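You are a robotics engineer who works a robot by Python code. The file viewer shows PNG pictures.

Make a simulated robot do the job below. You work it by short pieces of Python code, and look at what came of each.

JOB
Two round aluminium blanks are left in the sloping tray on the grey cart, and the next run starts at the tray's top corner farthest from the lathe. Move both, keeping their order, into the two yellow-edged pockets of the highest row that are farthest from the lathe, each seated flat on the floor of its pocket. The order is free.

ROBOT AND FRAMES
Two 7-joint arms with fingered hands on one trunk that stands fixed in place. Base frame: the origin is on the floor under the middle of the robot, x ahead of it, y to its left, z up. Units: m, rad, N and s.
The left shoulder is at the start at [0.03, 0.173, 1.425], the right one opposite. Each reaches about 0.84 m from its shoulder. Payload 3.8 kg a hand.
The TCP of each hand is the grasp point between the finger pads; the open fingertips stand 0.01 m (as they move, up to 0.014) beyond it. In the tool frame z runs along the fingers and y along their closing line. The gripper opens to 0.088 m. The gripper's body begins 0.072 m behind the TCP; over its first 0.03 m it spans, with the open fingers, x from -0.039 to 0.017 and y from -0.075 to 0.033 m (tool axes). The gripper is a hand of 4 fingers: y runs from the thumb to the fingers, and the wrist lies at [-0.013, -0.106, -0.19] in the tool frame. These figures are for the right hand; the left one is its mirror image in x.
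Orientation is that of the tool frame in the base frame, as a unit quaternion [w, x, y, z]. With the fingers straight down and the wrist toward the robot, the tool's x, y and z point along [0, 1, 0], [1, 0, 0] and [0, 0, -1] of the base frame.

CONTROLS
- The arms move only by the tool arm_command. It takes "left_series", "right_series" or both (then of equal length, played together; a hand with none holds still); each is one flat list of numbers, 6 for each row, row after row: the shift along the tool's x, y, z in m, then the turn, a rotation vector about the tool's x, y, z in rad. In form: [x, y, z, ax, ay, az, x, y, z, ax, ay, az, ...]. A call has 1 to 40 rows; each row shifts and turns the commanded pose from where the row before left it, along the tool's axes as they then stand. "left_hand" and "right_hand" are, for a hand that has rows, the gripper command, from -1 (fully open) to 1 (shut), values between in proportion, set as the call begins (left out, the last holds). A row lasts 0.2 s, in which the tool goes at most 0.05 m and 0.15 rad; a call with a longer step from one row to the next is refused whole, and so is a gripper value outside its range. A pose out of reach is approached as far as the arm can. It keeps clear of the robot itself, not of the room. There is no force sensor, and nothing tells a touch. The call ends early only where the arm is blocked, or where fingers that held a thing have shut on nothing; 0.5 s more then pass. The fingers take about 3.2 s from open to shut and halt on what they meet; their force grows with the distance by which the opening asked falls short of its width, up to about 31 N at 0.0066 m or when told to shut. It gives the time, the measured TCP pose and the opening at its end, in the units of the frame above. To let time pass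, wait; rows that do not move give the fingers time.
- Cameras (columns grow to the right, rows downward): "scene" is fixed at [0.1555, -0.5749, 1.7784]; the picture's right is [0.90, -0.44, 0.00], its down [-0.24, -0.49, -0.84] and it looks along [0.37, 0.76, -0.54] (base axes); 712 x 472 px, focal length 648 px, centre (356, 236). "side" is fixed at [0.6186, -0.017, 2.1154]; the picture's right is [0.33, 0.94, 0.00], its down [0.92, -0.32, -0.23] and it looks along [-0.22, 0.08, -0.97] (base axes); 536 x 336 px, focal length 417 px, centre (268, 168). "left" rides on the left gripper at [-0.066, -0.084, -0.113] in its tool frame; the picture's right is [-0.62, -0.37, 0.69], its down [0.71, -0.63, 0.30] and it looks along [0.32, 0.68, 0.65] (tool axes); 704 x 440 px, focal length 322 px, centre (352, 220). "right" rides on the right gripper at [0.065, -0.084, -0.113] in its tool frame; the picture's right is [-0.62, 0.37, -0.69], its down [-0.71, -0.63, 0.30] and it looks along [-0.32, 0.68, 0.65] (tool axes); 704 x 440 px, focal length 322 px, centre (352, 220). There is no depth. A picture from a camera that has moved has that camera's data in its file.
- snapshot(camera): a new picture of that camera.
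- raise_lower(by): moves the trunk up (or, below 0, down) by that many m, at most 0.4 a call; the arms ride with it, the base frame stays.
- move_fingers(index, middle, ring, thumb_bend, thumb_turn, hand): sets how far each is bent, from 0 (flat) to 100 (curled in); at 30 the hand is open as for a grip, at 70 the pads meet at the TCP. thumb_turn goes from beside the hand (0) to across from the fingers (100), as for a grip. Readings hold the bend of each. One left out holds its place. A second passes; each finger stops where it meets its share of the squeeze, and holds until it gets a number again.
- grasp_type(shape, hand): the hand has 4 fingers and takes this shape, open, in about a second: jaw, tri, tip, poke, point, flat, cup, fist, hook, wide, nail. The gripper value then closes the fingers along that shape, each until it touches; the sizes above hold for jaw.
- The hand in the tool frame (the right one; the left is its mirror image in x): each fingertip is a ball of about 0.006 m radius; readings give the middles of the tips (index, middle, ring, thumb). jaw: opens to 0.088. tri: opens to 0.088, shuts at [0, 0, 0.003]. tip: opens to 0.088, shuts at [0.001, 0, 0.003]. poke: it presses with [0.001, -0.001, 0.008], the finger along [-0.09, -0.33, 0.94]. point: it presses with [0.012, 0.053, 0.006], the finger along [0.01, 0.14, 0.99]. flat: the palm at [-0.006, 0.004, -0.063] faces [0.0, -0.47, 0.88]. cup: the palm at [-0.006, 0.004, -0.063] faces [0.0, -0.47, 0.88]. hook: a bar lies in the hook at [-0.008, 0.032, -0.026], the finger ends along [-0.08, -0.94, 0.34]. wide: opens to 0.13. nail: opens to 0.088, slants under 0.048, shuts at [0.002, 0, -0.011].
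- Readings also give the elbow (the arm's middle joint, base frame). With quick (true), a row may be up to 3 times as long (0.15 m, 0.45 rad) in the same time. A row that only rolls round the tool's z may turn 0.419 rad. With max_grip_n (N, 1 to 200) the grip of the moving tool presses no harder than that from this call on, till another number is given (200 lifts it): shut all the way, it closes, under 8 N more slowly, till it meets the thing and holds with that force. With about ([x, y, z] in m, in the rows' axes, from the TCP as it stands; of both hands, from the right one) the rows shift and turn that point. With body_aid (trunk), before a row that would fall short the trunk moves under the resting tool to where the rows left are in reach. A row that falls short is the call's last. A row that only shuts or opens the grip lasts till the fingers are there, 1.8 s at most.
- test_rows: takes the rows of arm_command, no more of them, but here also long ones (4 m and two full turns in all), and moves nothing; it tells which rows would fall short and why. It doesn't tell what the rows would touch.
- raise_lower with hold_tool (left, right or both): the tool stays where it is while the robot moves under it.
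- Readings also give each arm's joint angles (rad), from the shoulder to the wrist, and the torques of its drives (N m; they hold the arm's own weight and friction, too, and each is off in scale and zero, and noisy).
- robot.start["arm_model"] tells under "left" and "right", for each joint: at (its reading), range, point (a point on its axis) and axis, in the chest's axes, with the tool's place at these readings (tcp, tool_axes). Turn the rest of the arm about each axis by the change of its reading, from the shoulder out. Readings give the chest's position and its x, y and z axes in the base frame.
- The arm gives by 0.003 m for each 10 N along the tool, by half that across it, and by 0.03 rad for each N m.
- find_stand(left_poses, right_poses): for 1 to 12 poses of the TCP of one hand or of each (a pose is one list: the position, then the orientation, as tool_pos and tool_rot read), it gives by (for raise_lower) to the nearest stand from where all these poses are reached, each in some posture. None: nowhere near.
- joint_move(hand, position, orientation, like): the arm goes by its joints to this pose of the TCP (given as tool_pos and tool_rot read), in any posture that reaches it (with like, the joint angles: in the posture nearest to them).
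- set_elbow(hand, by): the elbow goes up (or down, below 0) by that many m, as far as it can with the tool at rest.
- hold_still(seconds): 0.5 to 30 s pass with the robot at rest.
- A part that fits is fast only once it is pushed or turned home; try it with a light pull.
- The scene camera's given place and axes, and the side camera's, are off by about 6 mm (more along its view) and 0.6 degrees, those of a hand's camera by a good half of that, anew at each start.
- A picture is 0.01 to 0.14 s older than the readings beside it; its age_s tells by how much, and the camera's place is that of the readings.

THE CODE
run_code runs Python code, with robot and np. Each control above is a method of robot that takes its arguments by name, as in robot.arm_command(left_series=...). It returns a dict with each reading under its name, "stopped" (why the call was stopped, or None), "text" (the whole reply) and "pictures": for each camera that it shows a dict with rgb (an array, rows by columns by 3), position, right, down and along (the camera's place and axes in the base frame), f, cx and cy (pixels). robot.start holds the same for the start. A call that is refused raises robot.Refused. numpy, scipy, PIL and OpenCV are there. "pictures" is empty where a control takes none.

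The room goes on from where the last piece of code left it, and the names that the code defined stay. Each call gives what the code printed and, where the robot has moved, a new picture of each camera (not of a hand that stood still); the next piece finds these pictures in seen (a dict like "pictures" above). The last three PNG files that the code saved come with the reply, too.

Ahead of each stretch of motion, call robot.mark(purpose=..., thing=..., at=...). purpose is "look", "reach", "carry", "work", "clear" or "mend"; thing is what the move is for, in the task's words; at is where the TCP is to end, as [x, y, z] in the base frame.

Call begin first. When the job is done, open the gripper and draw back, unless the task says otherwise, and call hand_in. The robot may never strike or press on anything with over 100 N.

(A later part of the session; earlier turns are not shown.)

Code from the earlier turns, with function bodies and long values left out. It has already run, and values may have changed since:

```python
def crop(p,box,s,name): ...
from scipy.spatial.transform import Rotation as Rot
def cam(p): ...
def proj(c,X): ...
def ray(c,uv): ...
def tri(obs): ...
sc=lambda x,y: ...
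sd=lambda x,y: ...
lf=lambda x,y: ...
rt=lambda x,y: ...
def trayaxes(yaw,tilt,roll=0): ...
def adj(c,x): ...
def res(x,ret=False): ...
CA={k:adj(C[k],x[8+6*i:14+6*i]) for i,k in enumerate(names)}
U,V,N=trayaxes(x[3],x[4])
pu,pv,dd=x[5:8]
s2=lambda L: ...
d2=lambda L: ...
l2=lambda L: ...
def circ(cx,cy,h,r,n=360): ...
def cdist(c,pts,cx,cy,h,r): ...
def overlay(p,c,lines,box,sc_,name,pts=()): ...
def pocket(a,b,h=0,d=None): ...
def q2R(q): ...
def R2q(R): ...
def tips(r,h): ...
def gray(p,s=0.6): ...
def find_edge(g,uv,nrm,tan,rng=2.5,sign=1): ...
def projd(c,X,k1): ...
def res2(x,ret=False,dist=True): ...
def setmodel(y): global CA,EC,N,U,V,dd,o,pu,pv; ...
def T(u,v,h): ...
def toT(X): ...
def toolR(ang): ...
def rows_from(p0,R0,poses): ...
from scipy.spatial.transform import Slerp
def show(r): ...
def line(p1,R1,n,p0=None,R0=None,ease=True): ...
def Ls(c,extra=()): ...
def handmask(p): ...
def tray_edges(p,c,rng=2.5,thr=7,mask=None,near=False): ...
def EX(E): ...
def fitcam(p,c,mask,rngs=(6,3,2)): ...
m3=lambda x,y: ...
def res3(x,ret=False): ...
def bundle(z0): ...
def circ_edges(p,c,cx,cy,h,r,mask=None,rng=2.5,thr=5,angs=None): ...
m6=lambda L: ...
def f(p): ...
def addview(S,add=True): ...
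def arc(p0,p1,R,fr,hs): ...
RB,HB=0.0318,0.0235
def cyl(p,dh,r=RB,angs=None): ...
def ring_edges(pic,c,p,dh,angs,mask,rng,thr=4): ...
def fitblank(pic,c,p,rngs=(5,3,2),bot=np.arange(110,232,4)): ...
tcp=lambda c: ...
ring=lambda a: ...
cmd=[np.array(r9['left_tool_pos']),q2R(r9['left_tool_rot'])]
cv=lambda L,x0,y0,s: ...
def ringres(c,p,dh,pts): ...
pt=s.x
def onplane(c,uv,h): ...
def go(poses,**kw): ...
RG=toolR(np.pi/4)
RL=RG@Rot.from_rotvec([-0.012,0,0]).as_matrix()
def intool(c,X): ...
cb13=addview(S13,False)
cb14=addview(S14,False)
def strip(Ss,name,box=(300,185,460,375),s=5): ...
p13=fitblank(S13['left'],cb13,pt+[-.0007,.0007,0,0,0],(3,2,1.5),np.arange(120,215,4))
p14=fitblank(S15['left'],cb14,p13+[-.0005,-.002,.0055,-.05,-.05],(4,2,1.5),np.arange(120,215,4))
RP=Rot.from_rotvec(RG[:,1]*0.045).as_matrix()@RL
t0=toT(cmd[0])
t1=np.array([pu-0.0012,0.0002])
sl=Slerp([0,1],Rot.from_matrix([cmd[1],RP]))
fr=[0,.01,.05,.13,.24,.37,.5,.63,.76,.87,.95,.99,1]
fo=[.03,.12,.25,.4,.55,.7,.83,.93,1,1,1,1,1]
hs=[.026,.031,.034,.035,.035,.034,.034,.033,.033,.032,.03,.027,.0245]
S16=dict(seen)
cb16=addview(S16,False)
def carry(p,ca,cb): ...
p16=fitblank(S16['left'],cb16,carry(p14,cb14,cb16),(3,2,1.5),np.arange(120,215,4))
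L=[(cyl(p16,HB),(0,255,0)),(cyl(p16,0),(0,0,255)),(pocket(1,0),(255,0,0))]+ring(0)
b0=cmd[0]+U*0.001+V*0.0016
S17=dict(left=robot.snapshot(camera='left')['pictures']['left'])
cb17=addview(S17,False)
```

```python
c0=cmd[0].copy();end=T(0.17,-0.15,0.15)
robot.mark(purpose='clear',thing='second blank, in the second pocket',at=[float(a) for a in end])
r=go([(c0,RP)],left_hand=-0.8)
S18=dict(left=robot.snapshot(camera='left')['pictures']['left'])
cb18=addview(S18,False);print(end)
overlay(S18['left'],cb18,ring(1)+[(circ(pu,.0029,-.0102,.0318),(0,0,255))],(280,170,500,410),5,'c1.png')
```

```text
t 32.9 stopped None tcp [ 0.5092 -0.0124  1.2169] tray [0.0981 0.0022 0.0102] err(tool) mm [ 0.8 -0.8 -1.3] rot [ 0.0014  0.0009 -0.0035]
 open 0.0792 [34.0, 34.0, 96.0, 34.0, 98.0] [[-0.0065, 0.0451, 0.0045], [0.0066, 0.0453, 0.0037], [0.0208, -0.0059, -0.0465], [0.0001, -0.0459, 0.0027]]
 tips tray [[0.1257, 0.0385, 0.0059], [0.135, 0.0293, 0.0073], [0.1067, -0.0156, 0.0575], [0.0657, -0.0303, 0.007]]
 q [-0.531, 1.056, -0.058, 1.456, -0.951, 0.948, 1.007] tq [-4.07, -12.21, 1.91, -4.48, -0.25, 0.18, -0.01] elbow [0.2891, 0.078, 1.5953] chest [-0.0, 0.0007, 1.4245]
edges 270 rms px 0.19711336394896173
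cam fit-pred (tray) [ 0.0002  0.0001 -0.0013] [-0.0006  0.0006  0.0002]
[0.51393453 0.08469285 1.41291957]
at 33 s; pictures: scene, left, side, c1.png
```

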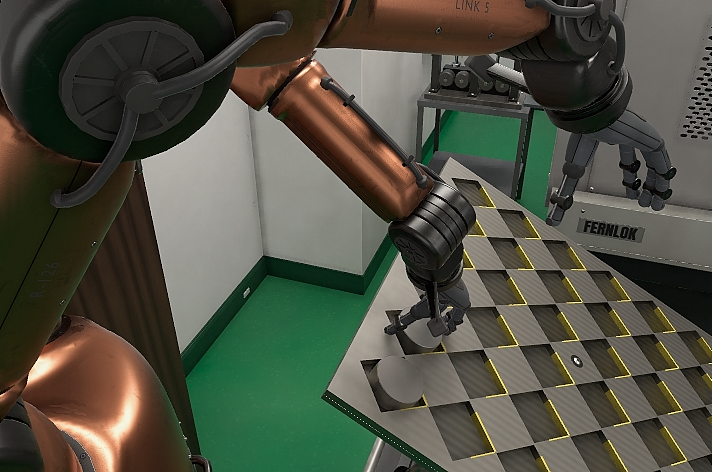

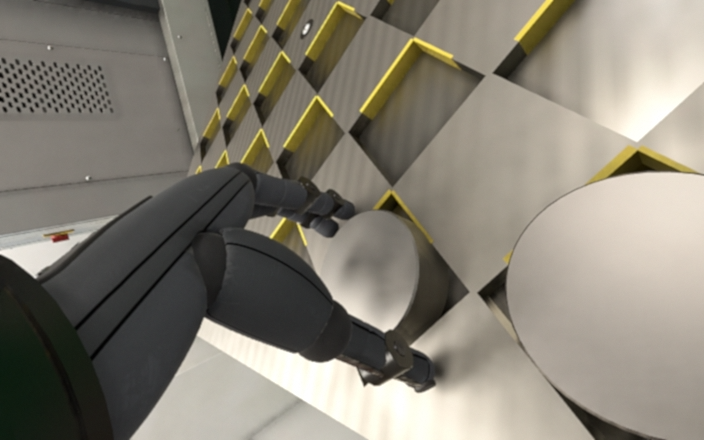

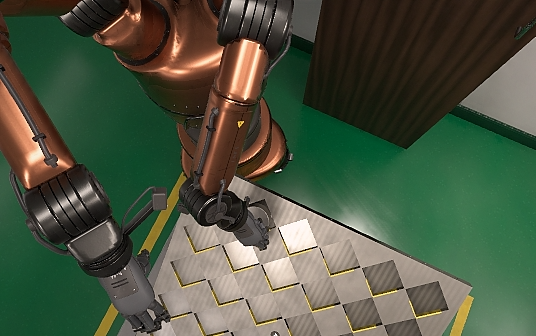

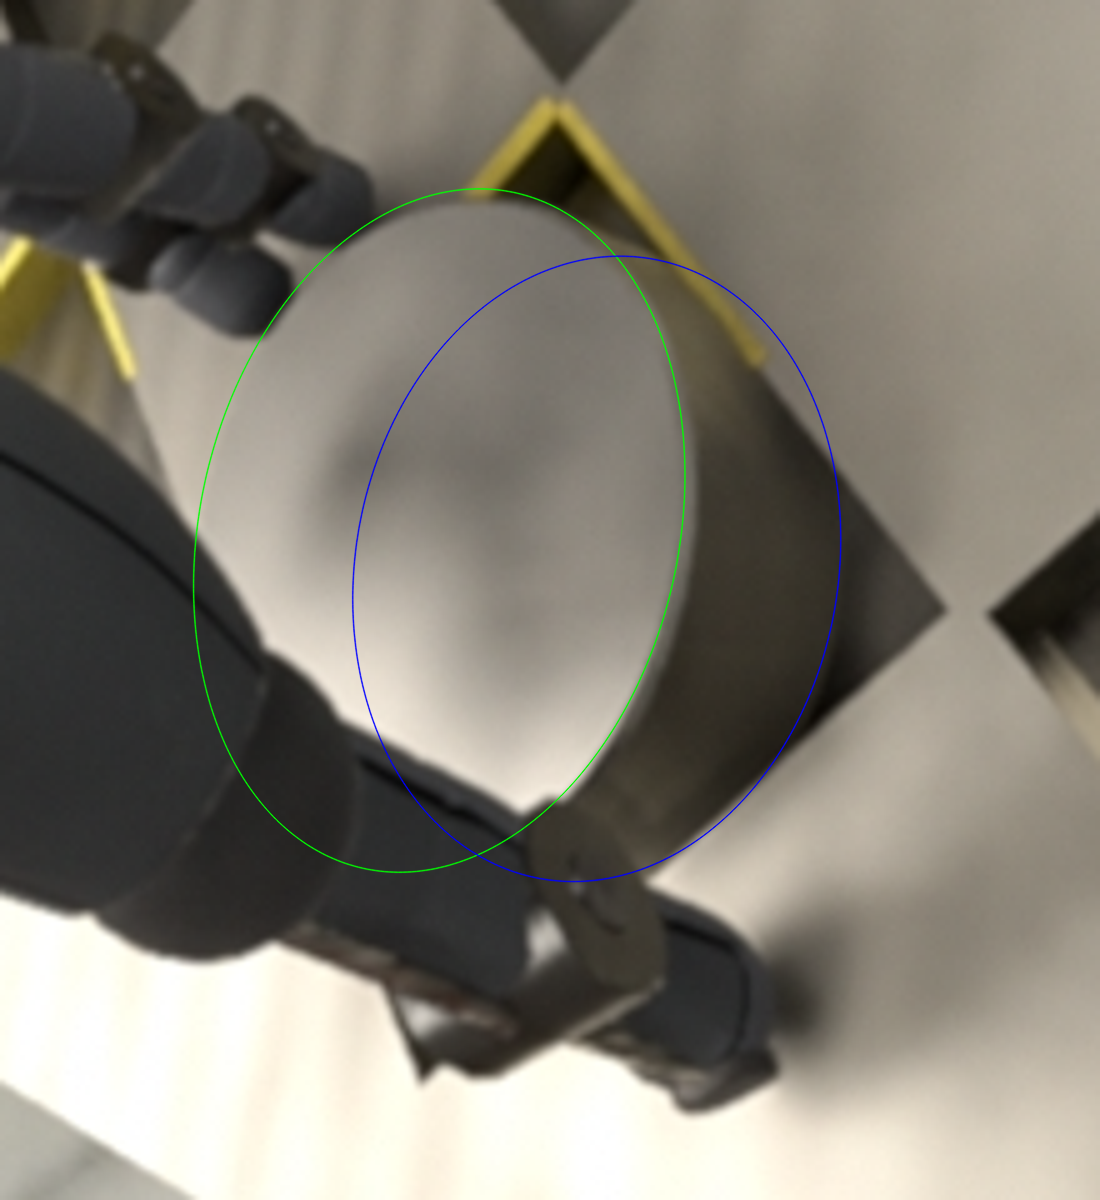

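```python
t0=toT(c0);t1=toT(end)
fr=[0,0,.04,.17,.38,.62,.84,.96,1];hs=[.017,.033,.056,.083,.107,.127,.141,.148,.15]
robot.mark(purpose='clear',thing='sloping tray with both blanks placed',at=[float(a) for a in end])
r=go([(T(t0[0]+(t1[0]-t0[0])*f,t0[1]+(t1[1]-t0[1])*f,h),RP) for f,h in zip(fr,hs)],left_hand=-1)
F={k:robot.snapshot(camera=k)['pictures'][k] for k in('scene','side','left')}
overlay(F['scene'],CA['scene'],ring(0)+ring(1)+[(pocket(a,0),(255,0,0)) for a in(2,3)],(350,260,470,420),8,'c1.png')
overlay(F['side'],CA['side'],ring(0)+ring(1),(185,170,290,245),12,'c2.png')
```

```text
t 35.2 stopped None tcp [0.5118 0.084  1.4139] tray [ 0.168  -0.1514  0.1504] err(tool) mm [-0.4 -2.4 -0.4] rot [ 0.0014  0.0009 -0.0035]
 open 0.0874 [30.0, 30.0, 95.0, 30.0, 97.0] [[-0.008, 0.0488, 0.0028], [0.0077, 0.0497, 0.0037], [0.0208, -0.0059, -0.0465], [0.0002, -0.0493, 0.0009]]
 tips tray [[0.1971, -0.1114, 0.1477], [0.2088, -0.1219, 0.1476], [0.1766, -0.1691, 0.1977], [0.1332, -0.1863, 0.1489]]
 q [-0.461, 0.621, -0.021, 1.459, -0.829, 1.206, 0.616] tq [-3.79, -9.59, 2.46, -5.62, -0.27, 0.15, -0.02] elbow [0.2227, 0.1666, 1.6843] chest [-0.0, 0.0008, 1.4245]
at 35 s; pictures: scene, left, side, c1.png, c2.png
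```

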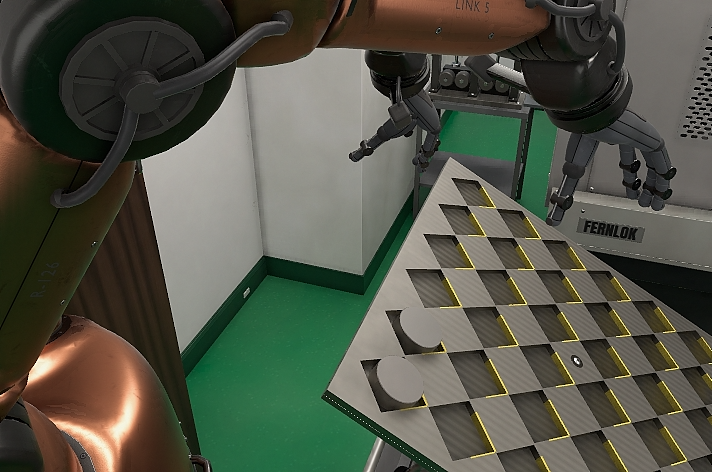

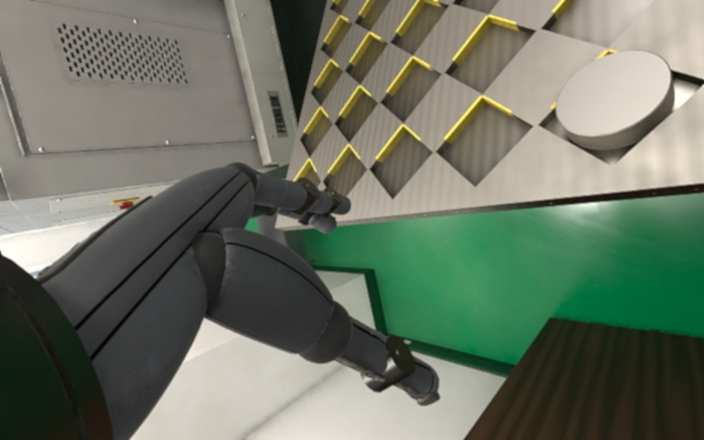

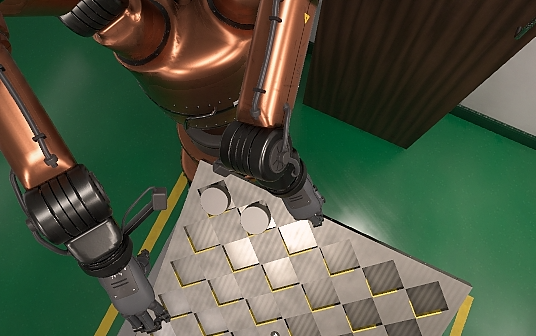

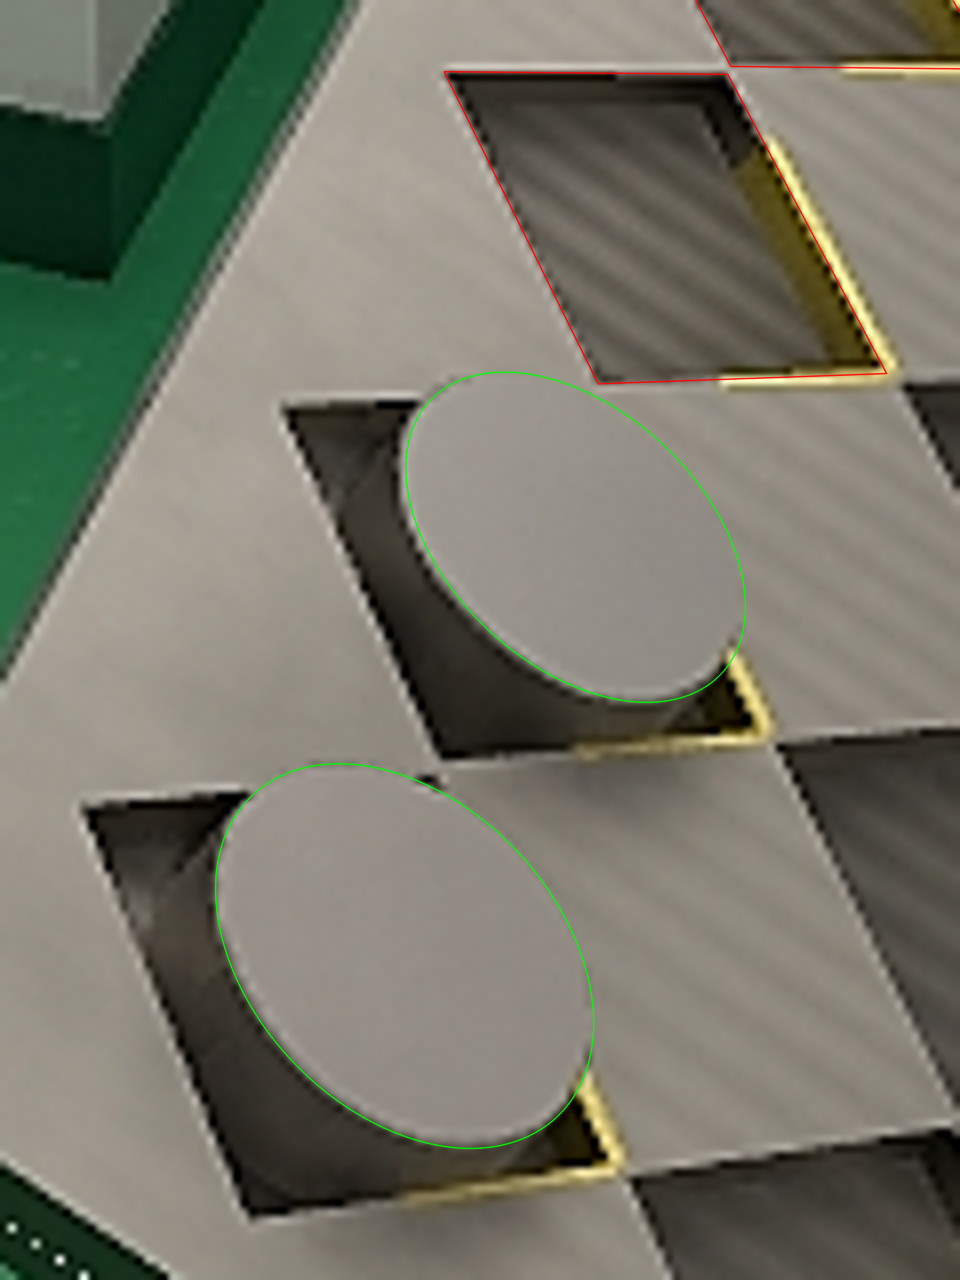

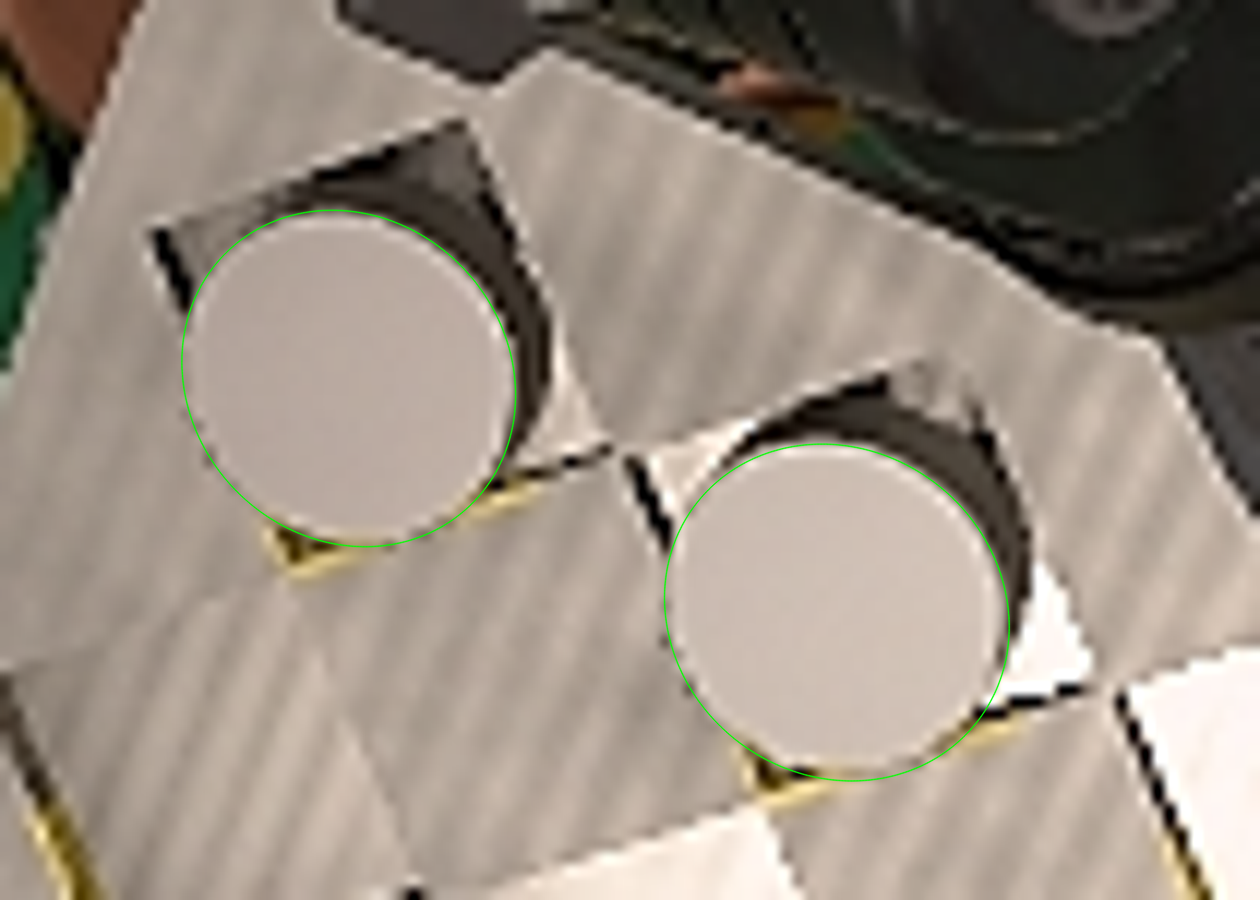

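Request:
hand_in()

```text
Handed in.
```

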